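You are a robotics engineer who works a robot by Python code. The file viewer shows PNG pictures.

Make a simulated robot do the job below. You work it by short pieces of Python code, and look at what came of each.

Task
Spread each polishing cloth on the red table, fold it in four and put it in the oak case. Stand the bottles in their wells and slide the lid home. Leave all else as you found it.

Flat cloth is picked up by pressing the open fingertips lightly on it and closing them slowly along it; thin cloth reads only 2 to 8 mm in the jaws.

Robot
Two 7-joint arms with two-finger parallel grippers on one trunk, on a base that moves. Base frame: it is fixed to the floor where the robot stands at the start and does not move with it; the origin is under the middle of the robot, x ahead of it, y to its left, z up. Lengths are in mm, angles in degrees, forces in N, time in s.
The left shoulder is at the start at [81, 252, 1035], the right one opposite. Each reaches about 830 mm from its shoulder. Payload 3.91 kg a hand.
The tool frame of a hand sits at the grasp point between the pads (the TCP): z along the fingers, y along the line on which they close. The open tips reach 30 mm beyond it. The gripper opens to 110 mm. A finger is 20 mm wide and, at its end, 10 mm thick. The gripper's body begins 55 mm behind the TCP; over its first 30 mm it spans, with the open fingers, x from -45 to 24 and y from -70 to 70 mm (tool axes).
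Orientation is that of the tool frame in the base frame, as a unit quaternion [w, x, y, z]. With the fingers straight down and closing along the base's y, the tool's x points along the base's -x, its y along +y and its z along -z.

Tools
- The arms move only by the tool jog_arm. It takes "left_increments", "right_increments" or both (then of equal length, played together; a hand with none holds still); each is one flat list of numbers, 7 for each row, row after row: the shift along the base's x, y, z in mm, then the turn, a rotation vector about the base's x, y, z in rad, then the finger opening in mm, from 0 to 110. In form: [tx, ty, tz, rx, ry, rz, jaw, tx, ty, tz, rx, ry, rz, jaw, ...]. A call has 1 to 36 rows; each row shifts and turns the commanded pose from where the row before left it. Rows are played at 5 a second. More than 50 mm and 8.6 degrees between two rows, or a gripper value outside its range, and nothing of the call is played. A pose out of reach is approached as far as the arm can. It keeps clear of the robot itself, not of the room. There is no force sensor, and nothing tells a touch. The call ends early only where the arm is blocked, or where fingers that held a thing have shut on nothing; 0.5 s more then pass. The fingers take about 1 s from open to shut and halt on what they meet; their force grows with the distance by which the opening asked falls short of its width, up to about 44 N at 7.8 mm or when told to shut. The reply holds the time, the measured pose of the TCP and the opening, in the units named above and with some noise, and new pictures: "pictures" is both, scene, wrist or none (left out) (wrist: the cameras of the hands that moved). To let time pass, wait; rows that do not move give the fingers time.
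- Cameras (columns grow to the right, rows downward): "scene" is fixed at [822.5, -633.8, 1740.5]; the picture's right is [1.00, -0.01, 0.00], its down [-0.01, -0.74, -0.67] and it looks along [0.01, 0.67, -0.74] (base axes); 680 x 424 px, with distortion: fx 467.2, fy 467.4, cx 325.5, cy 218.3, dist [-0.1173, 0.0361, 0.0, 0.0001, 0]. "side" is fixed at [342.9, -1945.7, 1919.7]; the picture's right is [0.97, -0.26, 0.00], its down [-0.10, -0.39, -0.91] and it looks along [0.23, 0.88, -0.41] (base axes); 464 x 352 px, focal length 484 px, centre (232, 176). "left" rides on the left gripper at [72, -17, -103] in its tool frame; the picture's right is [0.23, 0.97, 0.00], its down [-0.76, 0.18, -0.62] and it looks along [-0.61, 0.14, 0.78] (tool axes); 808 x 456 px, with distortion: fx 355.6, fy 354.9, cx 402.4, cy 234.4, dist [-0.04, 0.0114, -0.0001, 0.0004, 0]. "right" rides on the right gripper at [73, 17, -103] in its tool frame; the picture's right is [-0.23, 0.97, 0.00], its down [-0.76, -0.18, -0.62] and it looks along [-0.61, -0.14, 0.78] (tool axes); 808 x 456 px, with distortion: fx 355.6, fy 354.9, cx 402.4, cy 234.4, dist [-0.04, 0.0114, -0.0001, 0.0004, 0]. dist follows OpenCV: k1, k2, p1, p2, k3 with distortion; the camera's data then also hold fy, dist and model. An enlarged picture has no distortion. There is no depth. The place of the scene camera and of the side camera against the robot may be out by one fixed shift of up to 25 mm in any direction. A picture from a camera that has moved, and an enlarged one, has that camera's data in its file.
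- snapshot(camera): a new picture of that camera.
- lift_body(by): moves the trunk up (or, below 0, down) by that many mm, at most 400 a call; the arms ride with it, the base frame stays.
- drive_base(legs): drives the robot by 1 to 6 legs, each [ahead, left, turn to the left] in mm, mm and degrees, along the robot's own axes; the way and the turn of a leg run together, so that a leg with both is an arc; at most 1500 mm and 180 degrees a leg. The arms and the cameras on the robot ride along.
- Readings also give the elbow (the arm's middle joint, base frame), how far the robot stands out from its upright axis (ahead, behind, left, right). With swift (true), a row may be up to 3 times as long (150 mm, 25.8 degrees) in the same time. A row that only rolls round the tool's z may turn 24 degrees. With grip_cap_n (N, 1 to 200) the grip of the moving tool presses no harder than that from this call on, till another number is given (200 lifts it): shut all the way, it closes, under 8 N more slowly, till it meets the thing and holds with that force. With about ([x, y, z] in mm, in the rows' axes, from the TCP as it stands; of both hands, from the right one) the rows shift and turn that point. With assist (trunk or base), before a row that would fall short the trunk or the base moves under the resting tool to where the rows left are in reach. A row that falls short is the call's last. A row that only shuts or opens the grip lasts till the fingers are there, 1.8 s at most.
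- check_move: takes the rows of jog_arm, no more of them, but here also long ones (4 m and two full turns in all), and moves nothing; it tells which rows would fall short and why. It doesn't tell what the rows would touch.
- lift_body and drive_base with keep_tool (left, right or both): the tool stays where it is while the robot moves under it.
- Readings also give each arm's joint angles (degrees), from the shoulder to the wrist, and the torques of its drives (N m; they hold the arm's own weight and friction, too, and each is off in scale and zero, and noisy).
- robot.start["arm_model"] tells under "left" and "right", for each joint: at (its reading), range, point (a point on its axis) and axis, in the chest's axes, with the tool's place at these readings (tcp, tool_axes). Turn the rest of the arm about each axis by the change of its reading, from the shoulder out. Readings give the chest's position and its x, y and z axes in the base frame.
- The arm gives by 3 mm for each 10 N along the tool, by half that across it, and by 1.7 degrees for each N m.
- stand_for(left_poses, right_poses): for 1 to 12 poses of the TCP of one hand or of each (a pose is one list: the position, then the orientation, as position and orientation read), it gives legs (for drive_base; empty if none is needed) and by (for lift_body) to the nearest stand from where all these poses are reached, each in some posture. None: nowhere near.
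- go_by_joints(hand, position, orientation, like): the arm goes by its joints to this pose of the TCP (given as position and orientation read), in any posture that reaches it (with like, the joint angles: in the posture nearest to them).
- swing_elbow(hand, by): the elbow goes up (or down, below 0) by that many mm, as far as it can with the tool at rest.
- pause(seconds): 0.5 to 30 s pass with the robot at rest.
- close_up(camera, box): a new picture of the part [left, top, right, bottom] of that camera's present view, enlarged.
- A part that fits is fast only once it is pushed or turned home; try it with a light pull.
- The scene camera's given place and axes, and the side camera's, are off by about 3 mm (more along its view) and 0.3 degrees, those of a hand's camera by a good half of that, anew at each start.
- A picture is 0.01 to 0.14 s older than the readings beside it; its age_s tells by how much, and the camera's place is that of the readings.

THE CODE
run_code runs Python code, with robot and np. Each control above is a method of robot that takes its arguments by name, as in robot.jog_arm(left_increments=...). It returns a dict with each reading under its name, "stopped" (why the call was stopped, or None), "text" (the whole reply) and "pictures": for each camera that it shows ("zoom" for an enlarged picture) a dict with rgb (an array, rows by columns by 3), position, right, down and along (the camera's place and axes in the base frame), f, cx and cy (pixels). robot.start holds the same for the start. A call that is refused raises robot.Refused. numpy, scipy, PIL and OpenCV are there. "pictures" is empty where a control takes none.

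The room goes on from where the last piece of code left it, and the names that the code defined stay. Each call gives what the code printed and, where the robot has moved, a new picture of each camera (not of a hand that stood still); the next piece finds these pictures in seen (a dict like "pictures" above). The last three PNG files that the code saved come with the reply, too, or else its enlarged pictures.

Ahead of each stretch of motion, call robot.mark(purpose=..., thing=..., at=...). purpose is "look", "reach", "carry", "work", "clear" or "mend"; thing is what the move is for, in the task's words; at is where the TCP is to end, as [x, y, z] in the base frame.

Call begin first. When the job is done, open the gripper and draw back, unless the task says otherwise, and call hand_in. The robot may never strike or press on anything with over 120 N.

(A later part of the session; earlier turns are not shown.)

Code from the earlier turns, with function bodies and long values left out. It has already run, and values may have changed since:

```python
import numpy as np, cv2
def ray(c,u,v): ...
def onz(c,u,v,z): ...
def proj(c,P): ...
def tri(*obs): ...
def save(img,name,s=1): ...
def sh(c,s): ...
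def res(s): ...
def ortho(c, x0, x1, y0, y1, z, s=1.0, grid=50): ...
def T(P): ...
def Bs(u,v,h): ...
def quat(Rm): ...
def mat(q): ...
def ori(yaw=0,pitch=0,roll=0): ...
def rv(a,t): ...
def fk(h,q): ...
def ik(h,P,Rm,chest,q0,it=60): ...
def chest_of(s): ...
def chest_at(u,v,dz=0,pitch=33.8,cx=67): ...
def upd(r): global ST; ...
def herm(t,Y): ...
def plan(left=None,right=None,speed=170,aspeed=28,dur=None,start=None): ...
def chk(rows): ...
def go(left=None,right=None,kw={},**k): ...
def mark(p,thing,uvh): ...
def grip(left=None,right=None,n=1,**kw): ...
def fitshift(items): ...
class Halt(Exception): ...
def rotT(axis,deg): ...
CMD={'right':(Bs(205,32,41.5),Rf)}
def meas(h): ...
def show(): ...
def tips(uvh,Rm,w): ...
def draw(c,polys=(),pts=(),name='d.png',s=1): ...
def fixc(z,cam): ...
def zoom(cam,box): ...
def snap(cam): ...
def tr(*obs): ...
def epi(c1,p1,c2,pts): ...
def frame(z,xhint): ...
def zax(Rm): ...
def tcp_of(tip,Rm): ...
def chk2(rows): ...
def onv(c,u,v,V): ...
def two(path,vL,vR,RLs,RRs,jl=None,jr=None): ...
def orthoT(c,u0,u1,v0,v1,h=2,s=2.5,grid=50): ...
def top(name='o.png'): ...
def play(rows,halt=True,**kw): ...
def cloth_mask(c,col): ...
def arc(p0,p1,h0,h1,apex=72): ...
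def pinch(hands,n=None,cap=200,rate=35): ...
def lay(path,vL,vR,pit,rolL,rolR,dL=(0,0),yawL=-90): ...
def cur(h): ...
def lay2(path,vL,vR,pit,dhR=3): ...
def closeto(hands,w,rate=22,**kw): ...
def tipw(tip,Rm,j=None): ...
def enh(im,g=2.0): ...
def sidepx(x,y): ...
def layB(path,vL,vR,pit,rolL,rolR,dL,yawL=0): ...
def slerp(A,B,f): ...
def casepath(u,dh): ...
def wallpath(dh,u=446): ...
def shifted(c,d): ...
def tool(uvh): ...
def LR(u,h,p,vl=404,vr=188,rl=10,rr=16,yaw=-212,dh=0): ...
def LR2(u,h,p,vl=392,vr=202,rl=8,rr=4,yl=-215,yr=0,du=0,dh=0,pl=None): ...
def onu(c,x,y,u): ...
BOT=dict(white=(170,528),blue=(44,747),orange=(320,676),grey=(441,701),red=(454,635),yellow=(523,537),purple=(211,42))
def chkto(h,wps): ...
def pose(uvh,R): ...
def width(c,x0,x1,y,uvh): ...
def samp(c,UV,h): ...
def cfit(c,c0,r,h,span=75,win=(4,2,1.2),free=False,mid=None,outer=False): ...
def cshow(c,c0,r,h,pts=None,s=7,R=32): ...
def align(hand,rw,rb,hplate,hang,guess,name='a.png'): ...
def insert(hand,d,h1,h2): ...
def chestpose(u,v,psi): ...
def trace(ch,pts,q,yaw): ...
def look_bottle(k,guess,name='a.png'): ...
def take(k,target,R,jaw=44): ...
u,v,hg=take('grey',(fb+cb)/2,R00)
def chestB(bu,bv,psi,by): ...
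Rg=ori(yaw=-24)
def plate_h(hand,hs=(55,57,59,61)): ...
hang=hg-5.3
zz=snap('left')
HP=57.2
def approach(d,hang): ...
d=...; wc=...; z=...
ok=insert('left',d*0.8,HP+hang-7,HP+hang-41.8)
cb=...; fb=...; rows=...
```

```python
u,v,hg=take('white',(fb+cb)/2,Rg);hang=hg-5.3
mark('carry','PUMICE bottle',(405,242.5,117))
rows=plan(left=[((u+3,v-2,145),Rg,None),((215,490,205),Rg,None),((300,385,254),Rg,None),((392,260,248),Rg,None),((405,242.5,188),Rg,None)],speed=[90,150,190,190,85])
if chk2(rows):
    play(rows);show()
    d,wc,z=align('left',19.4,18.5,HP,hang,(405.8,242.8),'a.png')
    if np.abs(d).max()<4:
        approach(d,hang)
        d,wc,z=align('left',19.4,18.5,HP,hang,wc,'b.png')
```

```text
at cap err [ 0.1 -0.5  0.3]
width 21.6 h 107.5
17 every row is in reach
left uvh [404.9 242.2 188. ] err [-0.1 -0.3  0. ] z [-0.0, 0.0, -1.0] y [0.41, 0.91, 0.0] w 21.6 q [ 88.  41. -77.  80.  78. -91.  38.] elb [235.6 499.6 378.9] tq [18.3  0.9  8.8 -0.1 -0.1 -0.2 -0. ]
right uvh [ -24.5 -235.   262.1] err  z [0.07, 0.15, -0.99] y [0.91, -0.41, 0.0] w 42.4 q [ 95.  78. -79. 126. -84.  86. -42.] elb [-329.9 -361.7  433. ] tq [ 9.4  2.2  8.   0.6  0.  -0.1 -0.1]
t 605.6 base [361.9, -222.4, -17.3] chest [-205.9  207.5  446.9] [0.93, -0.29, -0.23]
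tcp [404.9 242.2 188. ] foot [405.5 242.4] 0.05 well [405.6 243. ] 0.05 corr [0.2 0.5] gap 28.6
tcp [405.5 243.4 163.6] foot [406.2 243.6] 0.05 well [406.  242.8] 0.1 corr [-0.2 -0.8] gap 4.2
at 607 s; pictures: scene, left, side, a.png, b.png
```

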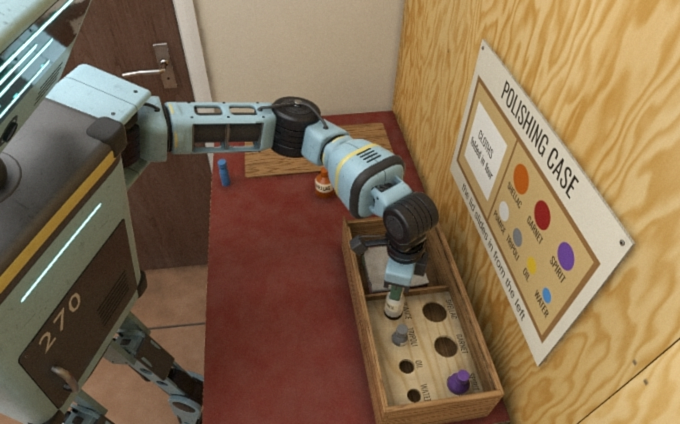

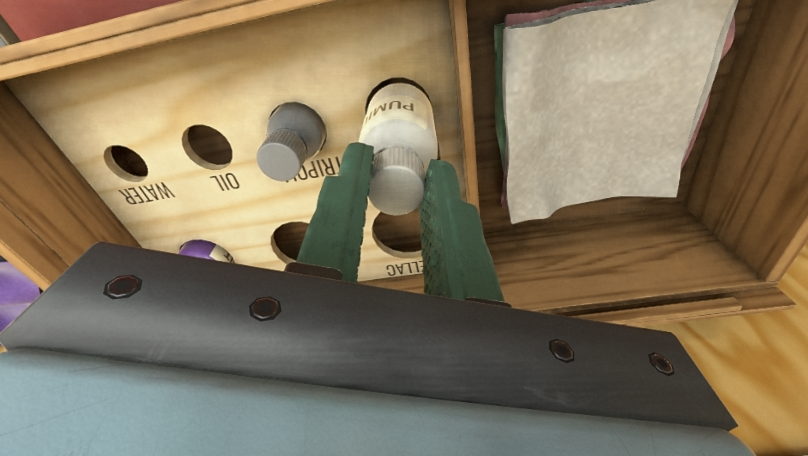

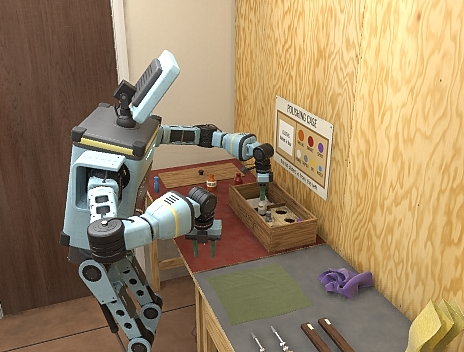

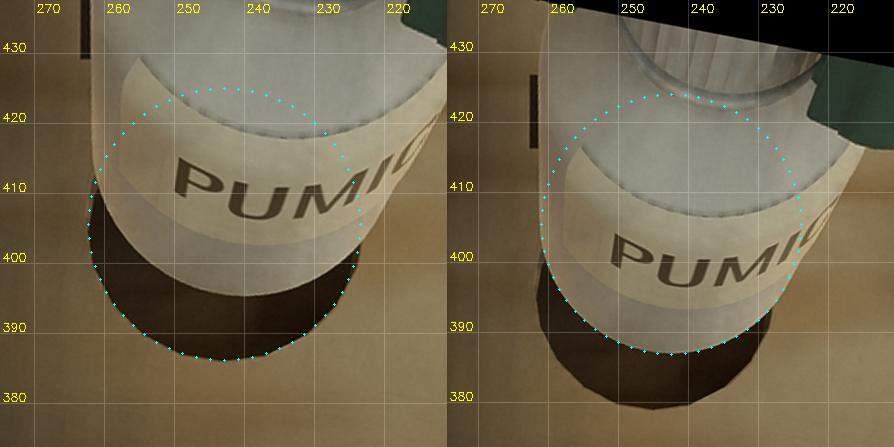

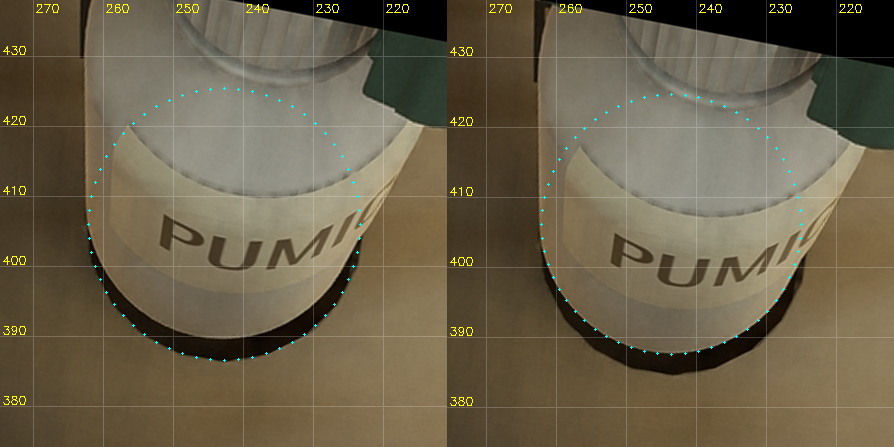

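```python
ok=insert('left',d*0.8,HP+hang-7,HP+hang-41.8)
if ok:
    zin=zoom('left',[280,20,520,230]);save(zin['rgb'],'b.png')
    pc=T(cur('left')[0]);mark('clear','PUMICE bottle',(pc[0],pc[1],180))
    grip(left=36)
    u,v=BOT['blue'];u-=4;v-=1
    Rb=ori(yaw=-80)
    mark('reach','WATER bottle',(u,v,107.2))
    rows=plan(left=[((pc[0],pc[1],172),Rg,38),((350,350,215),ori(yaw=-38),46),((220,600,205),ori(yaw=-60),52),((70,730,175),ori(yaw=-78),56),((u,v,150),Rb,56)],speed=[90,170,210,180,70])
    if chk2(rows):
        play(rows);show();fb,cb=look_bottle('blue',(u,v))
```

```text
entry err [ 0.4  0.2 -0. ]
seat err [ 0.4 -0.3  0.5]
23 every row is in reach
left uvh [ 40.7 745.5 150.5] err [ 0.7 -0.5  0.5] z [-0.0, -0.0, -1.0] y [0.98, 0.18, -0.0] w 55.4 q [  78.  142. -109.  124.   88.  -51.  -77.] elb [-196.5  730.2  537.1] tq [-8.1  5.   6.9 -1.7 -0.2 -0.2 -0.1]
right uvh [ -24.4 -235.1  262.4] err  z [0.07, 0.15, -0.99] y [0.91, -0.41, 0.0] w 42.4 q [ 95.  78. -79. 126. -84.  86. -42.] elb [-330.  -362.8  432.8] tq [ 9.4  1.5  7.9  0.6 -0.1 -0.1 -0.2]
t 614.9 base [361.9, -222.4, -17.3] chest [-205.7  207.4  446.7] [0.93, -0.29, -0.23]
tcp [ 40.7 745.5 150.5] foot [ 39.2 746.2] 0.05 cap [ 39.8 746.1] 0.14
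at 615 s; pictures: scene, left, side, b.png, a.png
```

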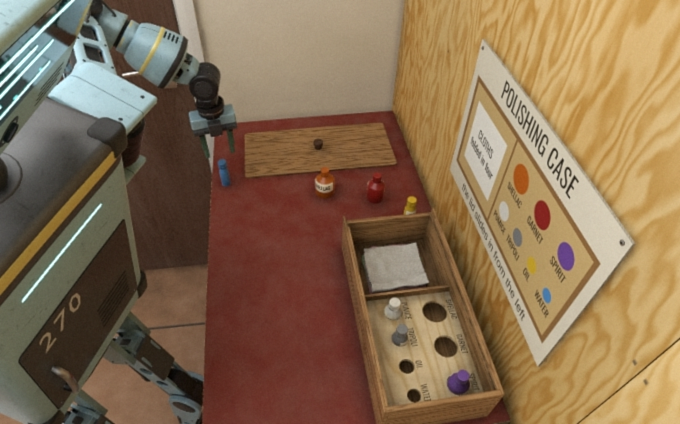

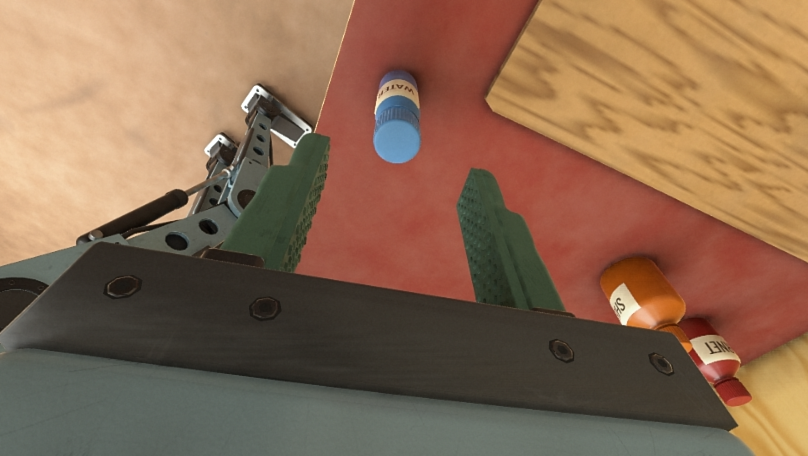

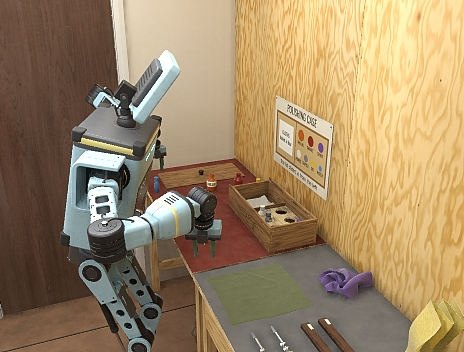

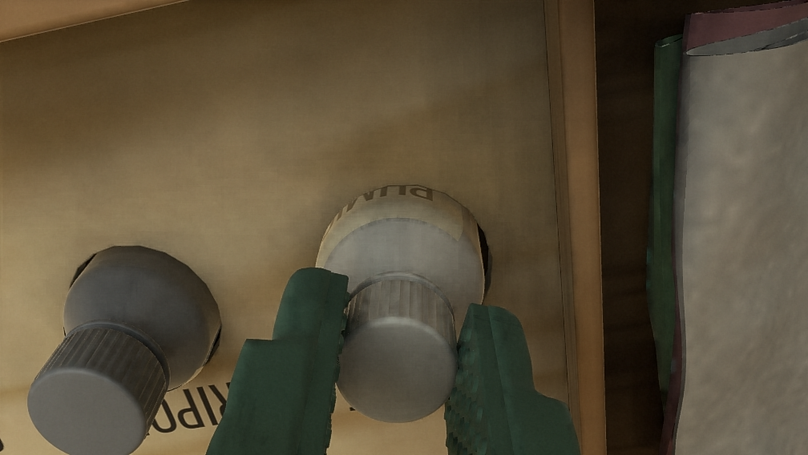

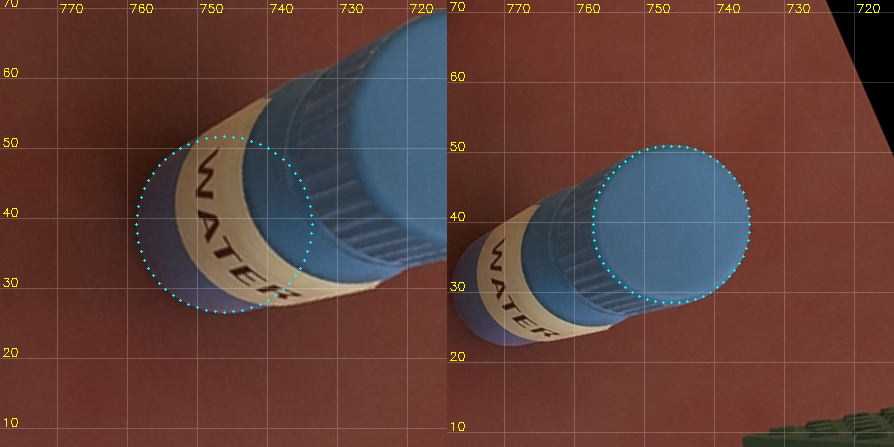

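```python
u,v,hg=take('blue',(fb+cb)/2,Rb);hang=hg-5.3
mark('carry','WATER bottle',(405,59.5,117))
rows=plan(left=[((u+3,v-2,145),Rb,None),((150,650,200),Rb,None),((290,380,252),Rb,None),((392,95,250),Rb,None),((405,59.8,222),Rb,None),((405,59.5,188),Rb,None)],speed=[90,170,220,220,130,70])
if chk2(rows):
    play(rows);show()
    d,wc,z=align('left',13.4,12.5,HP,hang,(405.3,59.2),'a.png')
    if np.abs(d).max()<4:
        approach(d,hang)
        d,wc,z=align('left',13.4,12.5,HP,hang,wc,'b.png')
```

```text
at cap err [0.4 0.4 0.3]
width 21.3 h 107.6
26 every row is in reach
left uvh [405.1  60.2 188.7] err [0.1 0.7 0.7] z [0.0, -0.0, -1.0] y [0.99, 0.17, 0.0] w 21.3 q [ 91.   7. -72.  44.  69. -92. -22.] elb [219.6 307.4 377.9] tq [21.8 -0.6  6.   1.1 -0.  -0.1 -0.1]
right uvh [ -24.5 -235.   262.1] err  z [0.07, 0.15, -0.99] y [0.91, -0.41, 0.0] w 42.4 q [ 95.  78. -79. 126. -84.  86. -42.] elb [-329.7 -361.4  433.2] tq [ 9.4  2.1  8.   0.9  0.  -0.1 -0.1]
t 623.4 base [361.9, -222.4, -17.3] chest [-205.8  207.6  446.9] [0.93, -0.29, -0.23]
tcp [405.1  60.2 188.7] foot [405.3  58.5] 0.05 well [407.   60.9] 0.05 corr [1.7 2.4] gap 29.2
tcp [407.2  62.3 164. ] foot [407.6  60.9] 0.05 well [407.   60.6] 0.05 corr [-0.6 -0.2] gap 4.5
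at 624 s; pictures: scene, left, side, a.png, b.png
```

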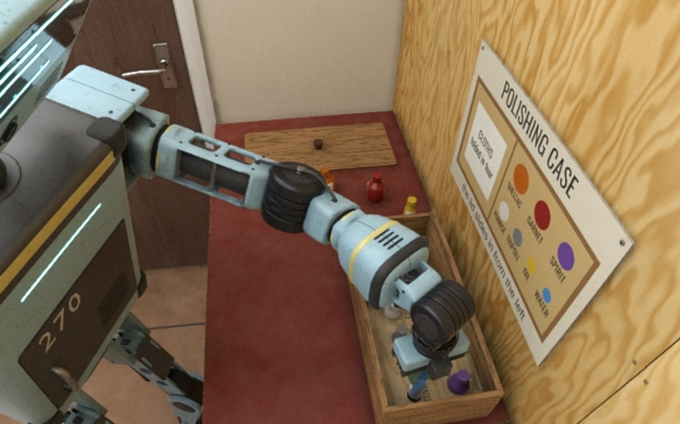

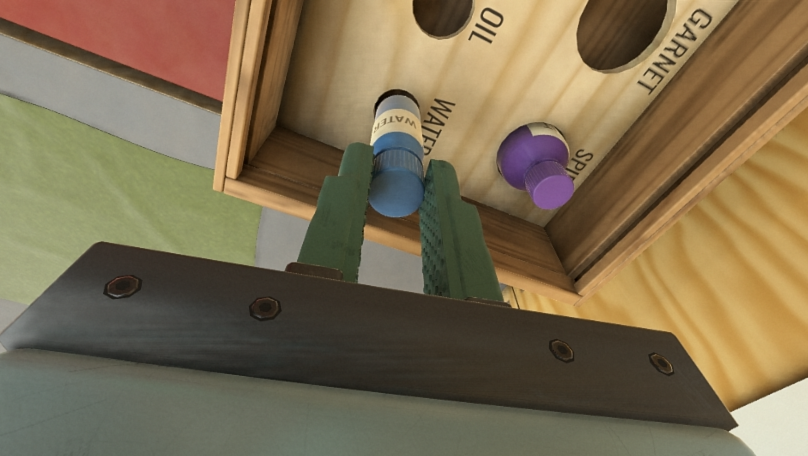

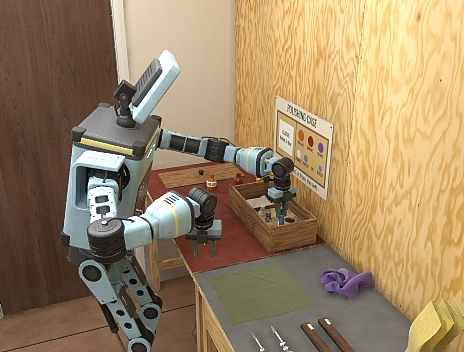

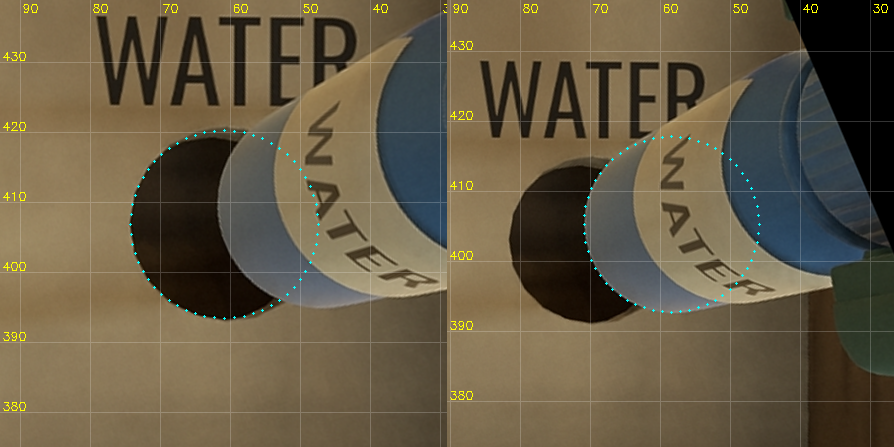

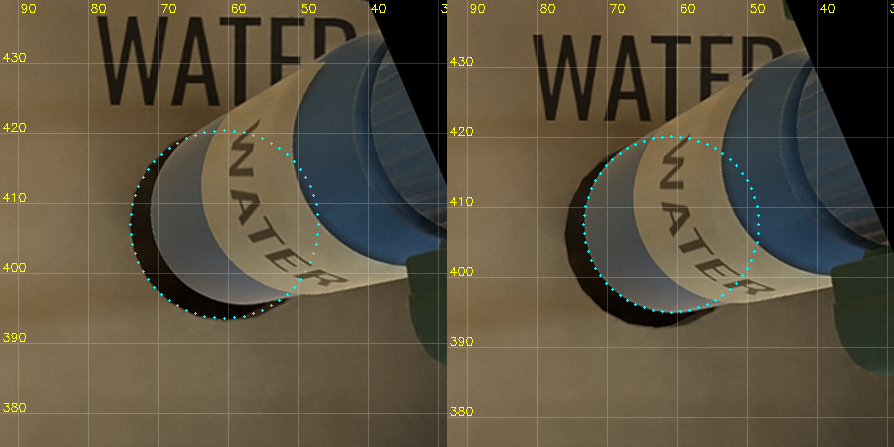

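```python
ok=insert('left',d*0.9,HP+hang-7,HP+hang-41.8)
if ok:
    zin=zoom('left',[280,20,520,230]);save(zin['rgb'],'b.png')
    pc=T(cur('left')[0]);mark('clear','WATER bottle',(pc[0],pc[1],180))
    grip(left=35)
    u,v=BOT['yellow'];u-=4;v-=0.5
    Ry=ori(yaw=-15)
    mark('reach','OIL bottle',(u,v,107.2))
    rows=plan(left=[((pc[0],pc[1],175),Rb,37),((425,170,212),ori(yaw=-62),44),((490,440,210),ori(yaw=-25),52),((517,530,185),Ry,54),((u,v,150),Ry,54)],speed=[90,170,210,150,70],aspeed=35)
    if chk2(rows):
        play(rows);show();fb,cb=look_bottle('yellow',(u,v))
```

```text
entry err [0.2 0.9 0.9]
seat err [0.1 0.7 0.2]
19 every row is in reach
left uvh [519.6 537.1 150.3] err [0.6 0.6 0.3] z [-0.0, 0.0, -1.0] y [0.26, 0.97, 0.0] w 53.3 q [ 81.  51. -61.  40.  73. -86.  -5.] elb [213.9 560.8 369. ] tq [16.6  4.7  5.8  0.5 -0.1 -0.1 -0.1]
right uvh [ -24.6 -234.9  262.1] err  z [0.07, 0.15, -0.99] y [0.91, -0.41, 0.0] w 42.4 q [ 95.  78. -79. 126. -84.  86. -42.] elb [-329.7 -361.4  433.2] tq [ 9.5  1.7  8.2  0.7  0.  -0.1 -0.1]
t 631.7 base [361.9, -222.4, -17.3] chest [-205.9  207.5  446.8] [0.93, -0.29, -0.23]
tcp [519.6 537.1 150.3] foot [517.5 536.6] 0.0 cap [516.6 536.2] 0.05
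at 632 s; pictures: scene, left, side, b.png, a.png
```

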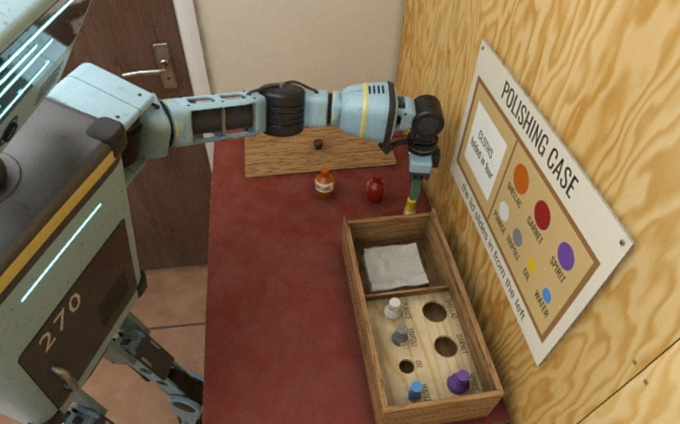

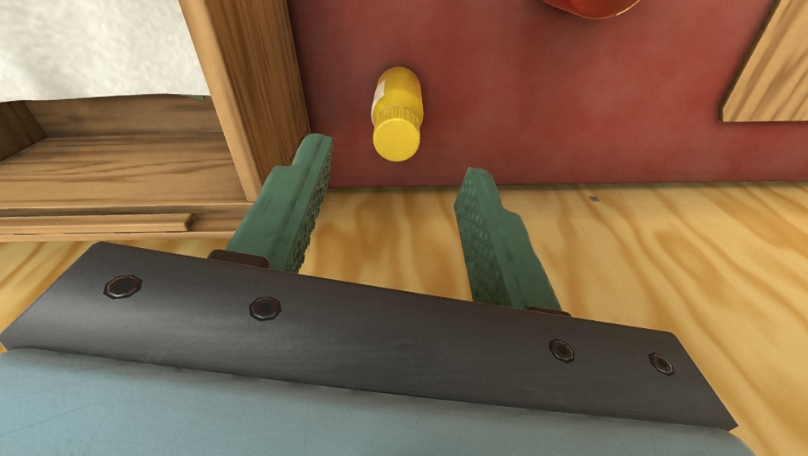

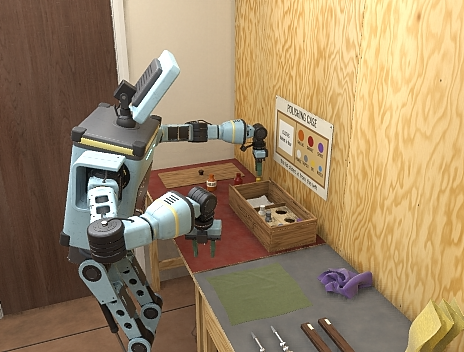

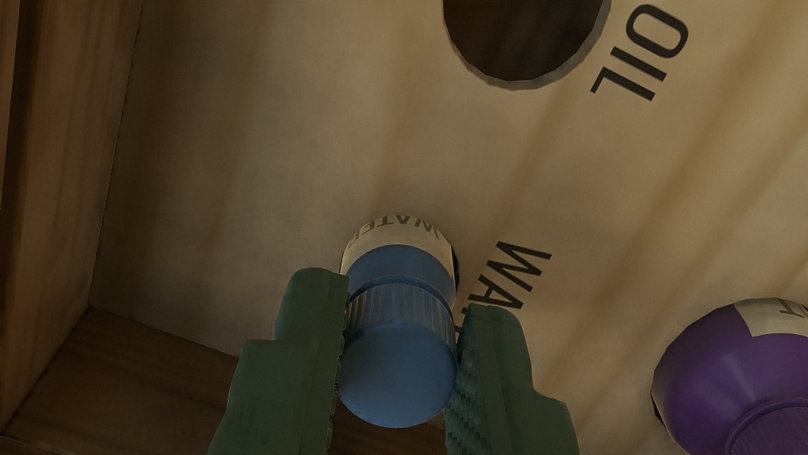

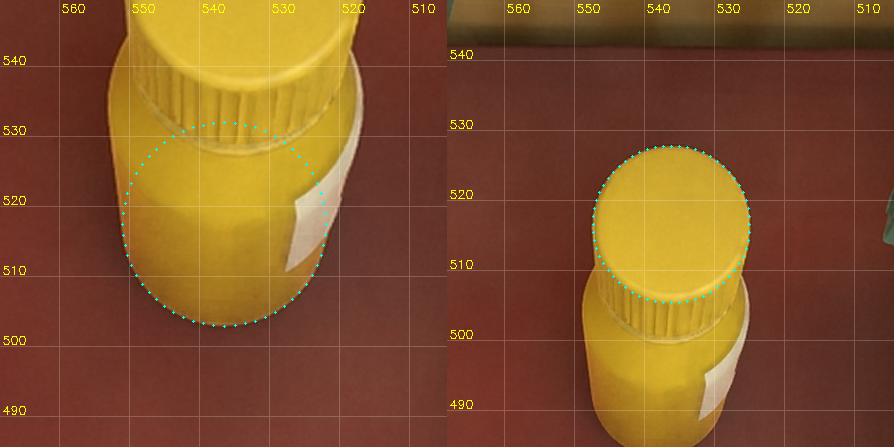

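```python
u,v,hg=take('yellow',(fb+cb)/2,Ry);hang=hg-5.3
mark('carry','OIL bottle',(405,119.5,117))
rows=plan(left=[((u-1,v+1,190),Ry,None),((503,508,250),Ry,None),((440,260,256),ori(yaw=-20),None),((408,128,240),Rg,None),((405,119.7,188),Rg,None)],speed=[110,140,210,190,80])
if chk2(rows):
    play(rows);show()
    d,wc,z=align('left',15.4,14.5,HP,hang,(405.7,119.6),'a.png')
    if np.abs(d).max()<4:
        approach(d,hang)
        d,wc,z=align('left',15.4,14.5,HP,hang,wc,'b.png')
```

```text
at cap err [0.4 0.5 0.4]
width 21.3 h 107.6
20 every row is in reach
left uvh [405.5 120.4 188.5] err [0.5 0.7 0.5] z [-0.0, -0.0, -1.0] y [0.41, 0.91, -0.0] w 21.3 q [ 87.  19. -68.  60.  68. -96.  37.] elb [234. 377. 359.] tq [20.3 -0.8  7.7  1.  -0.  -0.1 -0. ]
right uvh [ -24.5 -234.9  262.1] err  z [0.07, 0.15, -0.99] y [0.91, -0.41, 0.0] w 42.4 q [ 95.  78. -79. 126. -84.  86. -42.] elb [-329.7 -361.4  433.2] tq [ 9.6  2.1  8.   1.   0.1 -0.  -0.1]
t 639.2 base [361.9, -222.4, -17.3] chest [-205.8  207.6  446.8] [0.93, -0.29, -0.23]
tcp [405.5 120.4 188.5] foot [406.3 119.9] 0.05 well [405.7 119. ] 0.05 corr [-0.6 -1. ] gap 29.0
tcp [405.1 119.4 163.9] foot [405.9 119. ] 0.05 well [405.6 119.1] 0.05 corr [-0.3  0.1] gap 4.4
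at 640 s; pictures: scene, left, side, a.png, b.png
```

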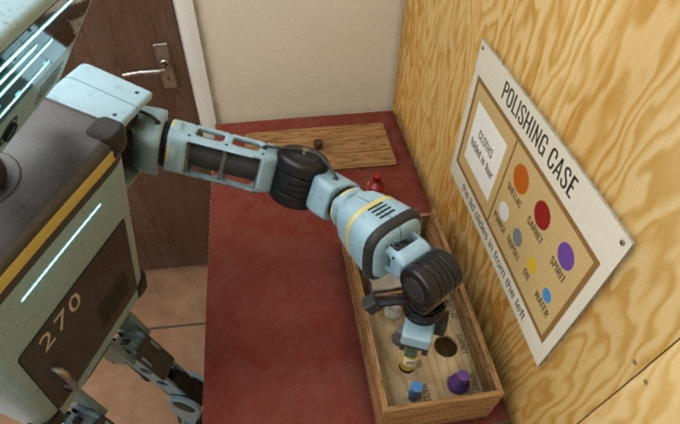

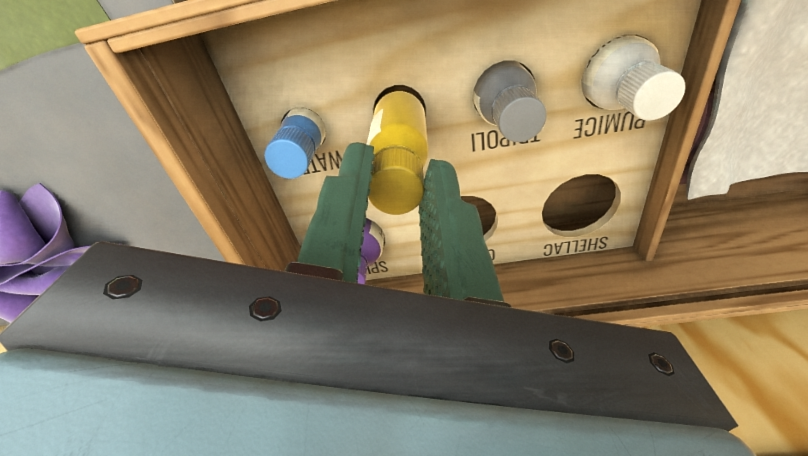

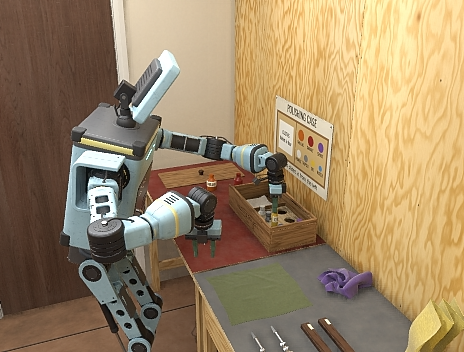

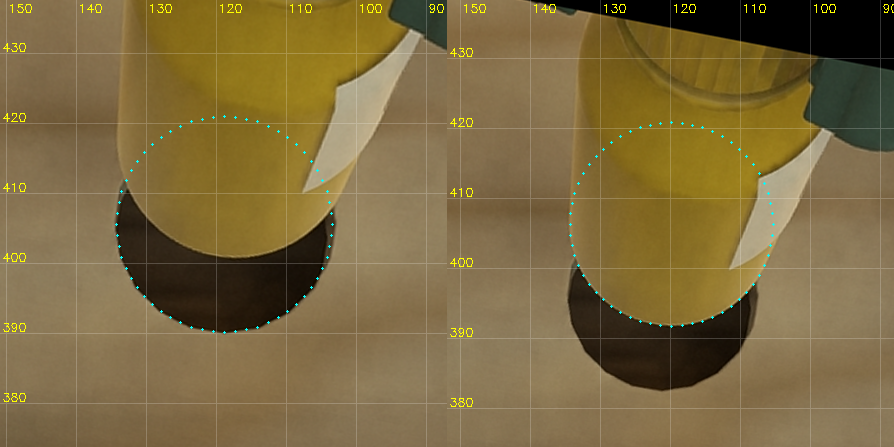

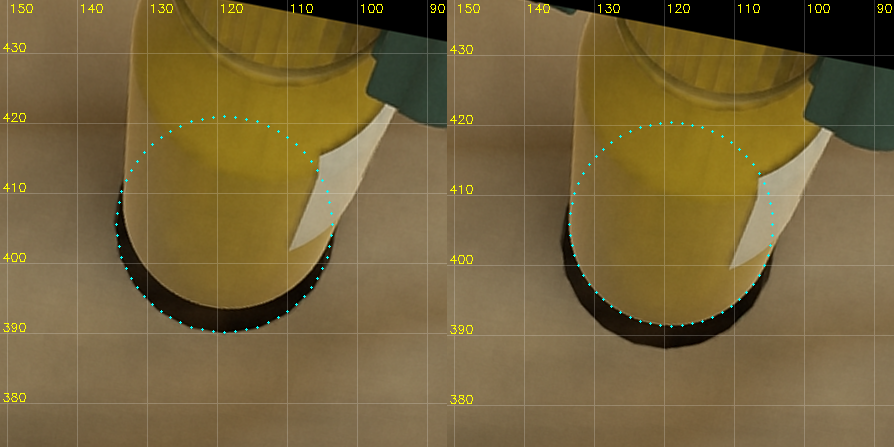

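```python
ok=insert('left',d*0.9,HP+hang-7,HP+hang-41.8)
if ok:
    zin=zoom('left',[280,20,520,230]);save(zin['rgb'],'b.png')
    pc=T(cur('left')[0]);mark('clear','OIL bottle',(pc[0],pc[1],180))
    grip(left=35)
    u,v=BOT['red'];u-=5;v-=0.5
    Rr=ori(yaw=-10)
    mark('reach','GARNET bottle',(u,v,107.2))
    rows=plan(left=[((pc[0],pc[1],175),Rg,37),((412,210,208),Rg,44),((440,520,205),ori(yaw=-14),52),((u,v-8,183),Rr,56),((u,v,150),Rr,56)],speed=[90,170,220,170,70],aspeed=35)
    if chk2(rows):
        play(rows);show();fb,cb=look_bottle('red',(u,v))
```

```text
entry err [0.7 0.8 0.1]
seat err [0.3 0.7 0.5]
19 every row is in reach
left uvh [449.7 635.1 150.3] err [0.7 0.6 0.3] z [-0.0, -0.0, -1.0] y [0.18, 0.98, -0.0] w 56.4 q [ 70.  72. -62.  61.  84. -82.   1.] elb [146.  664.5 385. ] tq [11.5  9.6  7.8 -0.4 -0.1 -0.3 -0. ]
right uvh [ -24.5 -235.1  262.1] err  z [0.07, 0.15, -0.99] y [0.91, -0.41, 0.0] w 42.4 q [ 95.  78. -79. 126. -84.  86. -42.] elb [-330.  -362.7  432.9] tq [ 9.7  1.8  8.   0.8  0.  -0.1 -0.1]
t 647.7 base [361.9, -222.4, -17.3] chest [-205.6  207.4  446.5] [0.93, -0.29, -0.23]
tcp [449.7 635.1 150.3] foot [448.6 633.9] 0.05 cap [448.9 633.5] 0.21
at 648 s; pictures: scene, left, side, b.png, a.png
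```

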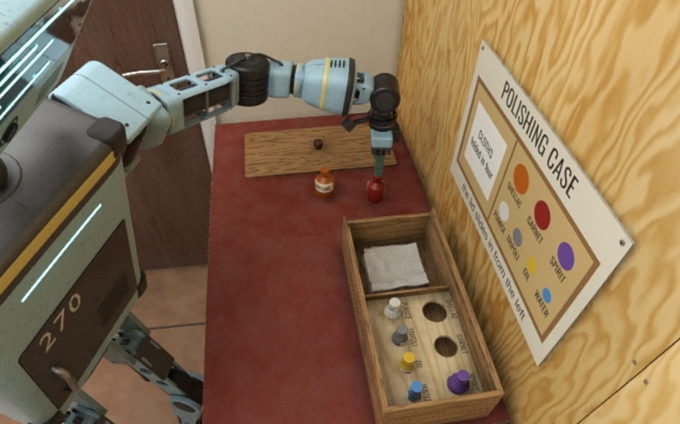

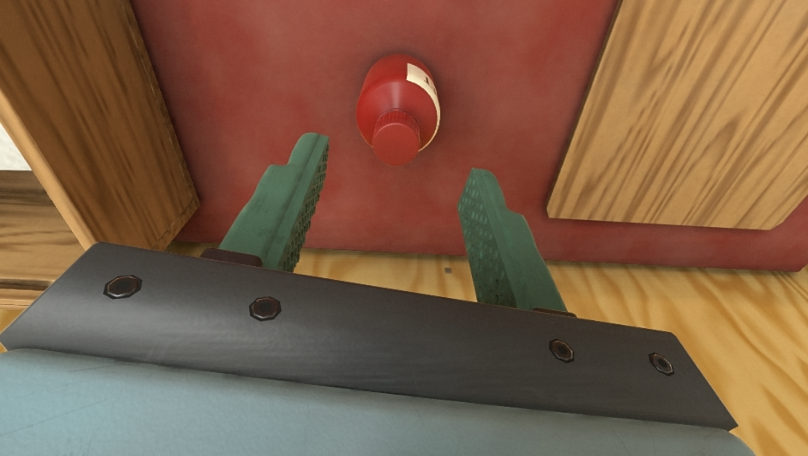

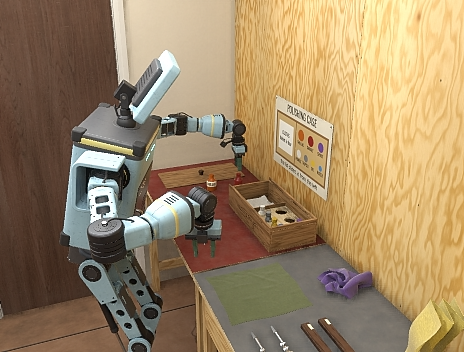

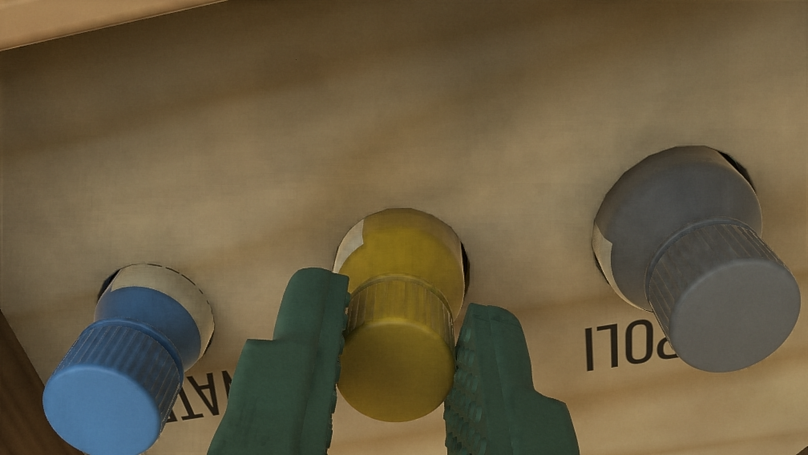

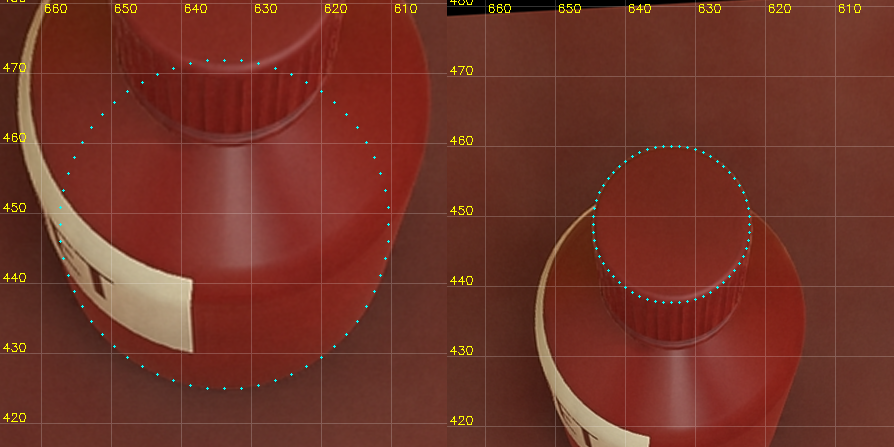

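```python
u,v,hg=take('red',(fb+cb)/2,Rr);hang=hg-5.3
mark('carry','GARNET bottle',(495,150,117))
rows=plan(left=[((u,v-2,175),Rr,None),((449,560,248),Rr,None),((455,380,256),Rr,None)],speed=[110,160,190])
if chk2(rows):
    play(rows)
    r=upd(robot.drive_base(legs=[[0,0,-10]]));CMD.clear();print(r['stopped']);show()
    print(chkto('left',[((495.5,150,240),Rg),((495.5,150,115),Rg)]))
```

```text
at cap err [0.8 0.4 0.7]
width 21.6 h 107.6
12 every row is in reach
None
left uvh [475.2 265.4 256.3] err  z [-0.0, -0.0, -1.0] y [0.34, 0.94, -0.0] w 21.6 q [  86.   52.  -61.   76.   76. -102.   33.] elb [270.  489.6 390.1] tq [16.8  3.   9.2  1.1  0.1 -0.1 -0.1]
right uvh [-102.1 -259.6  262.3] err  z [0.09, 0.14, -0.99] y [0.83, -0.56, -0.0] w 42.4 q [ 95.  78. -79. 126. -84.  86. -42.] elb [-425.1 -333.8  432. ] tq [ 9.9  1.5  8.3  0.8  0.   0.  -0.1]
t 654.7 base [364.9, -227.5, -27.3] chest [-205.7  206.9  446.2] [0.87, -0.44, -0.23]
every row is in reach
at 655 s; pictures: scene, right, left, side
```

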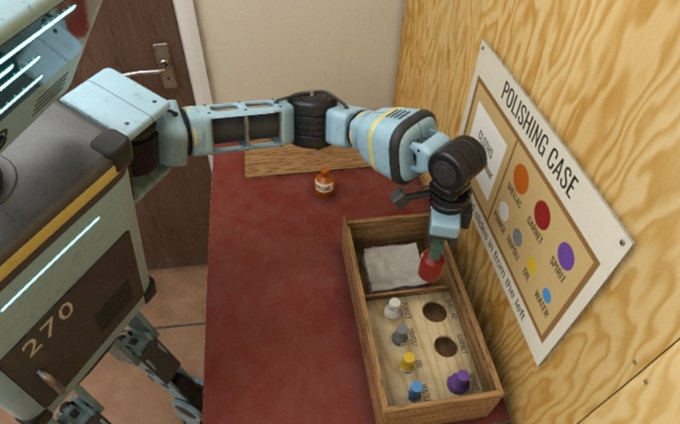

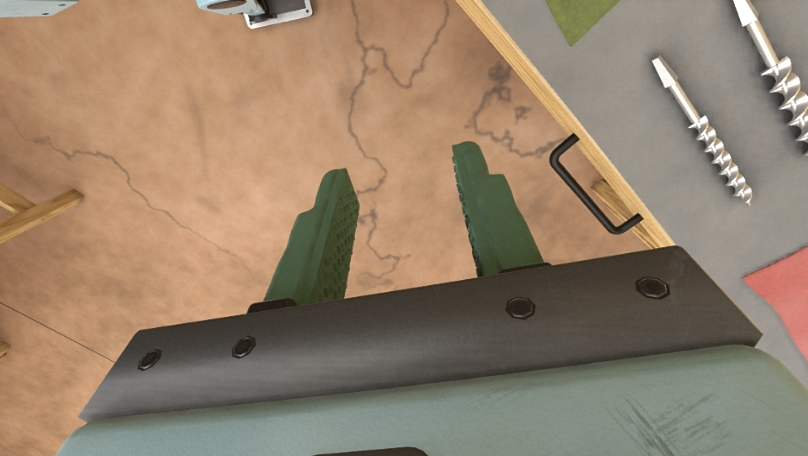

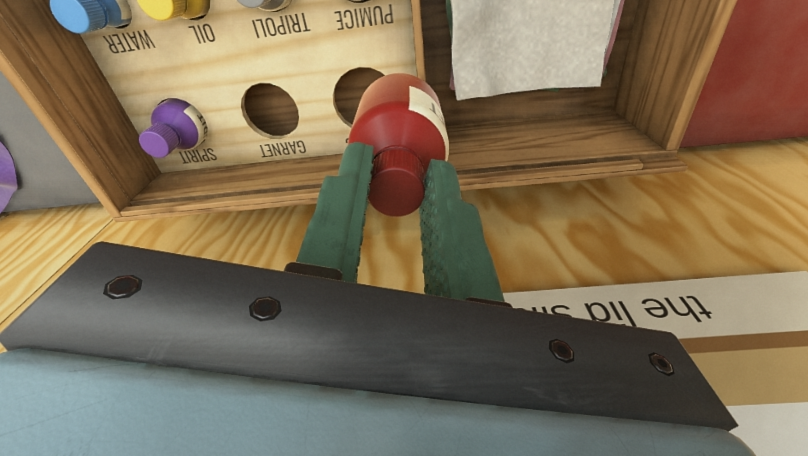

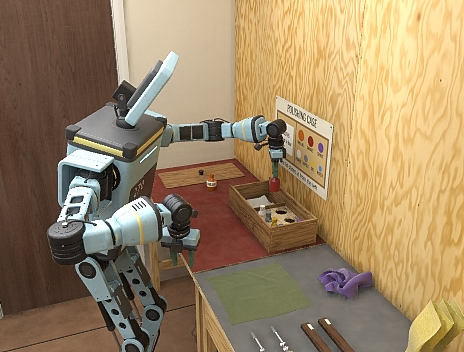

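```python
Rr=ori(yaw=-20)
rows=plan(left=[((492,162,238),Rr,None),((495,150,188),Rr,None)],speed=[140,80])
play(rows);show()
d,wc,z=align('left',24.4,23.5,HP,hang,(495.7,150),'a.png')
if np.abs(d).max()<4:
    approach(d,hang)
    d,wc,z=align('left',24.4,23.5,HP,hang,wc,'b.png')
```

```text
left uvh [494.6 149.9 188.3] err [-0.4 -0.1  0.3] z [0.0, 0.0, -1.0] y [0.34, 0.94, 0.0] w 21.6 q [ 87.  31. -64.  51.  68. -94.  30.] elb [273.8 366.2 369.1] tq [21.5  1.1  6.8  1.1 -0.1 -0.1 -0.1]
right uvh [-102.5 -260.   262.4] err  z [0.09, 0.14, -0.99] y [0.83, -0.56, -0.0] w 42.4 q [ 95.  78. -79. 126. -84.  86. -42.] elb [-425.3 -333.9  432.8] tq [ 9.6  1.8  8.4  0.8  0.1 -0.1 -0.1]
t 656.7 base [364.9, -227.6, -27.3] chest [-206.   206.6  446.3] [0.87, -0.44, -0.23]
tcp [494.6 149.9 188.3] foot [494.9 149.7] 0.05 well [495.6 150.1] 0.05 corr [0.7 0.4] gap 28.8
tcp [495.2 149.9 162.8] foot [495.7 149.7] 0.05 well [495.7 150. ] 0.09 corr [0.  0.2] gap 3.3
at 658 s; pictures: scene, left, side, a.png, b.png
```

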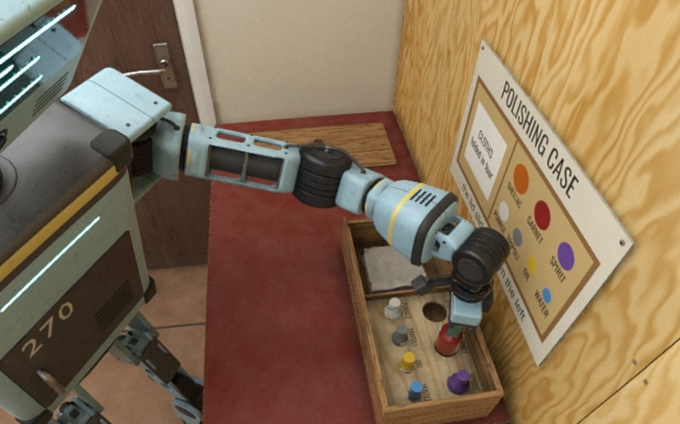

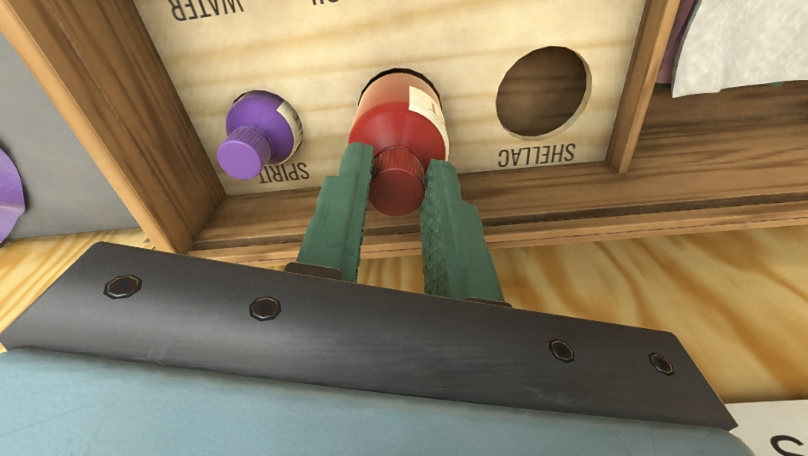

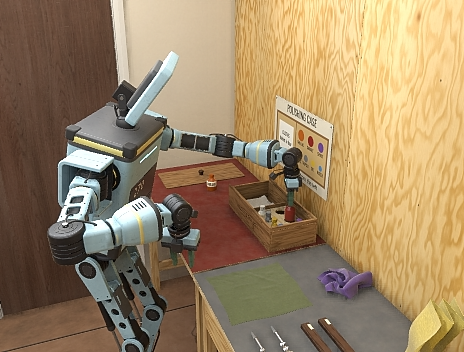

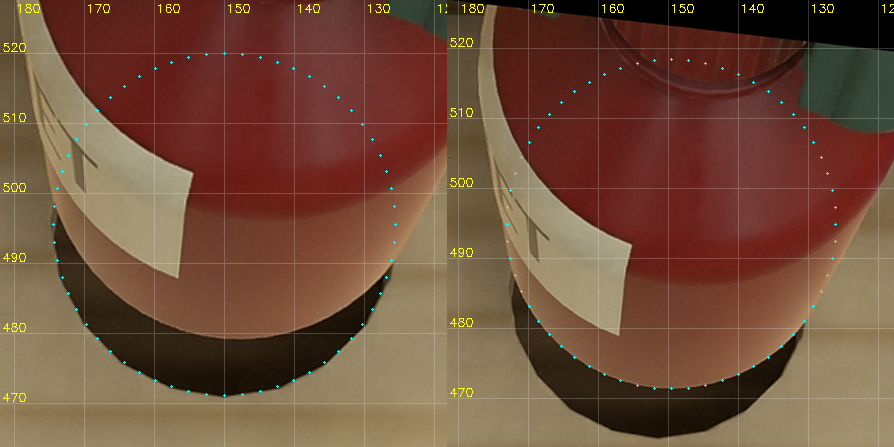

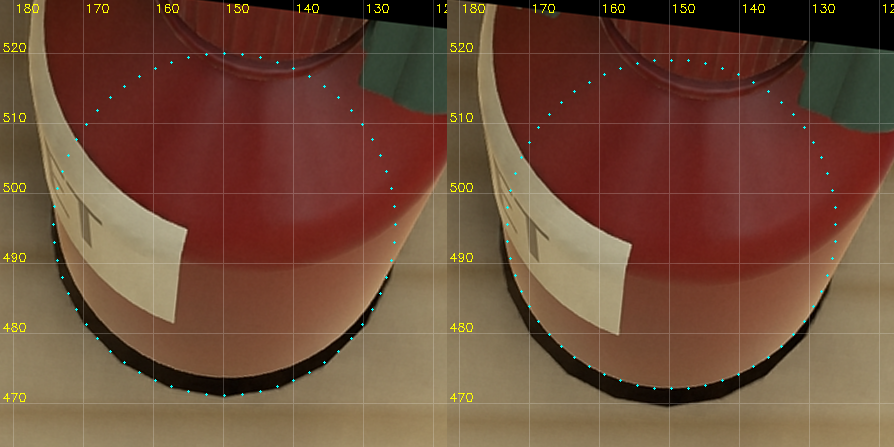

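```python
ok=insert('left',d*0.9,HP+hang-7,HP+hang-41.8)
if ok:
    zin=zoom('left',[280,20,520,230]);save(zin['rgb'],'b.png')
    pc=T(cur('left')[0]);mark('clear','GARNET bottle',(pc[0],pc[1],180))
    grip(left=35)
    u,v=BOT['orange'];u-=5;v-=1
    mark('reach','SHELLAC bottle',(u,v,107.2))
    rows=plan(left=[((pc[0],pc[1],175),Rr,37),((472,240,208),Rr,44),((360,560,205),Rr,52),((u+3,v-8,183),Rr,56),((u,v,150),Rr,56)],speed=[90,170,220,170,70],aspeed=35)
    if chk2(rows):
        play(rows);show();fb,cb=look_bottle('orange',(u,v))
```

```text
entry err [-0.5 -0.3 -0.2]
seat err [-0.7 -0.2  0.4]
20 every row is in reach
left uvh [314.1 675.3 150.4] err [-0.9  0.3  0.4] z [-0.0, -0.0, -1.0] y [0.34, 0.94, -0.0] w 54.6 q [ 63. 114. -87.  98. 103. -55.  -5.] elb [ 61.2 713.4 512.9] tq [-0.6 11.2  7.6 -2.5 -0.1 -0.1 -0. ]
right uvh [-102.6 -260.1  262.3] err  z [0.09, 0.14, -0.99] y [0.83, -0.56, -0.0] w 42.4 q [ 95.  78. -79. 126. -84.  86. -42.] elb [-425.1 -332.9  432.9] tq [10.   1.6  8.3  0.8  0.  -0.1 -0.1]
t 665.4 base [364.9, -227.6, -27.3] chest [-206.4  207.2  447.4] [0.87, -0.44, -0.23]
tcp [314.1 675.3 150.4] foot [314.4 674. ] 0.06 cap [315.3 673.4] 0.17
at 665 s; pictures: scene, left, side, b.png, a.png
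```

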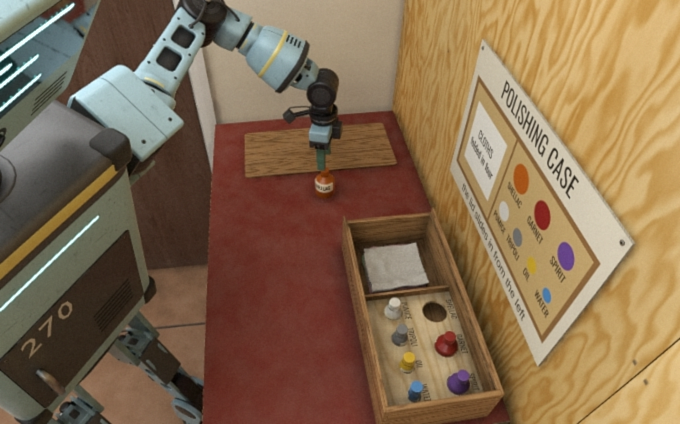

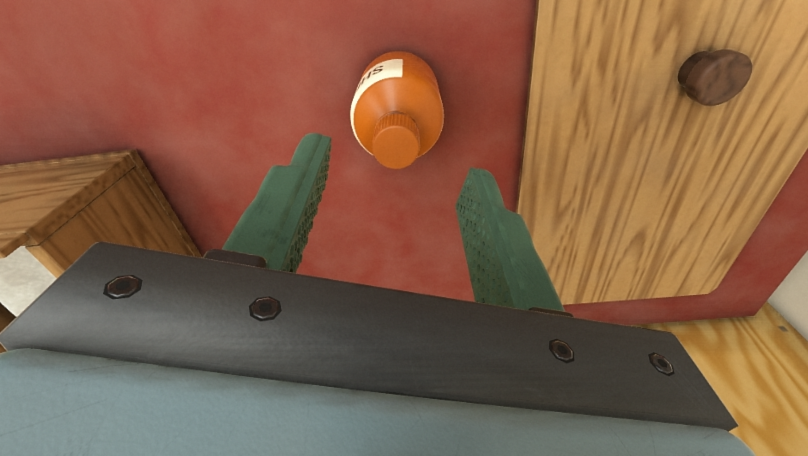

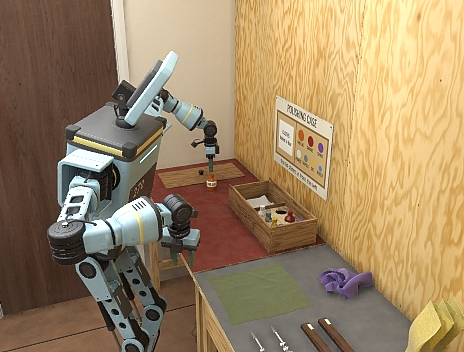

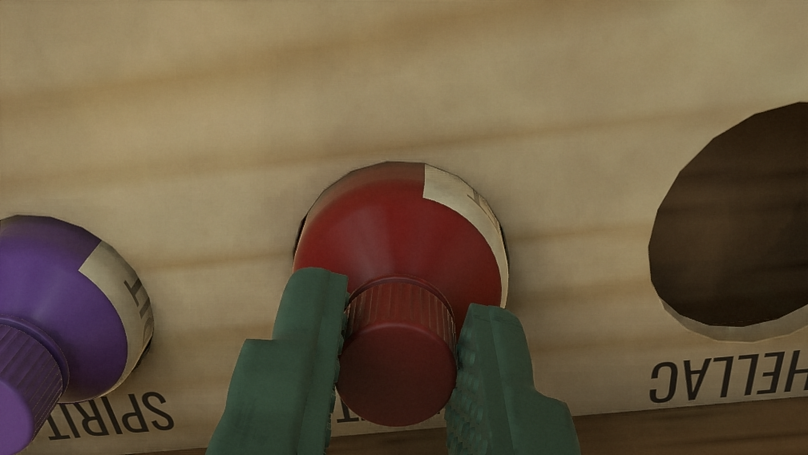

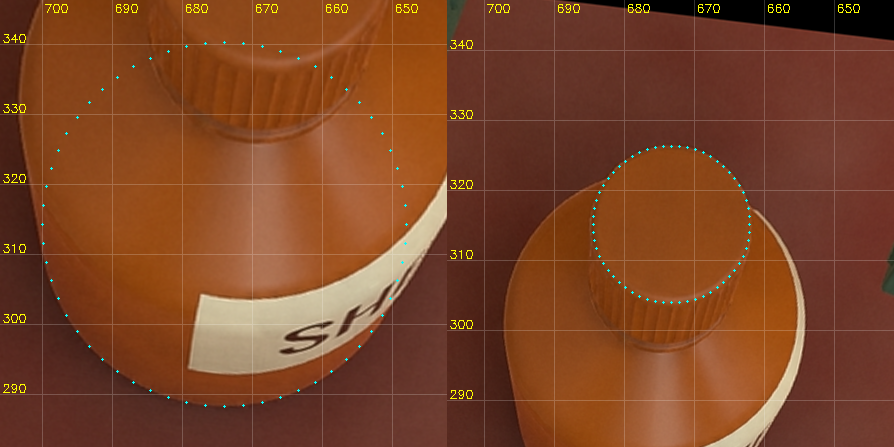

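```python
LIDV1=snap('left');LIDV1z=zoom('left',[620,10,800,130])
u,v,hg=take('orange',(fb+cb)/2,Rr);hang=hg-5.3
mark('carry','SHELLAC bottle',(495,233,117))
rows=plan(left=[((u+1,v-2,165),Rr,None),((350,580,245),Rr,None),((440,380,256),Rr,None),((491,244,240),Rr,None),((495.3,233.2,188),Rr,None)],speed=[110,170,210,190,80])
if chk2(rows):
    play(rows);show()
    d,wc,z=align('left',26.9,26,HP,hang,(495.7,233),'a.png')
    if np.abs(d).max()<4:
        approach(d,hang)
        d,wc,z=align('left',26.9,26,HP,hang,wc,'b.png')
```

```text
at cap err [-0.5 -0.3  0.5]
width 21.8 h 107.6
19 every row is in reach
left uvh [494.9 232.4 188.1] err [-0.4 -0.8  0.1] z [-0.0, 0.0, -1.0] y [0.34, 0.94, -0.0] w 21.8 q [ 79.  43. -55.  64.  66. -98.  28.] elb [269.8 441.1 350.1] tq [18.2  3.7  7.8  1.2 -0.1 -0.1 -0.1]
right uvh [-102.4 -260.1  262.4] err  z [0.09, 0.14, -0.99] y [0.83, -0.56, -0.0] w 42.4 q [ 95.  78. -79. 126. -84.  86. -42.] elb [-425.2 -333.9  432.9] tq [ 9.8  2.1  8.2  0.8  0.1 -0.1 -0.1]
t 672.6 base [364.9, -227.6, -27.3] chest [-206.1  206.7  446.9] [0.87, -0.44, -0.23]
tcp [494.9 232.4 188.1] foot [494.5 232.4] 0.09 well [495.7 233.1] 0.06 corr [1.2 0.7] gap 28.6
tcp [496.  233.4 163.6] foot [495.6 233.5] 0.1 well [495.9 232.9] 0.09 corr [ 0.2 -0.6] gap 4.1
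at 674 s; pictures: scene, left, side, a.png, b.png
```

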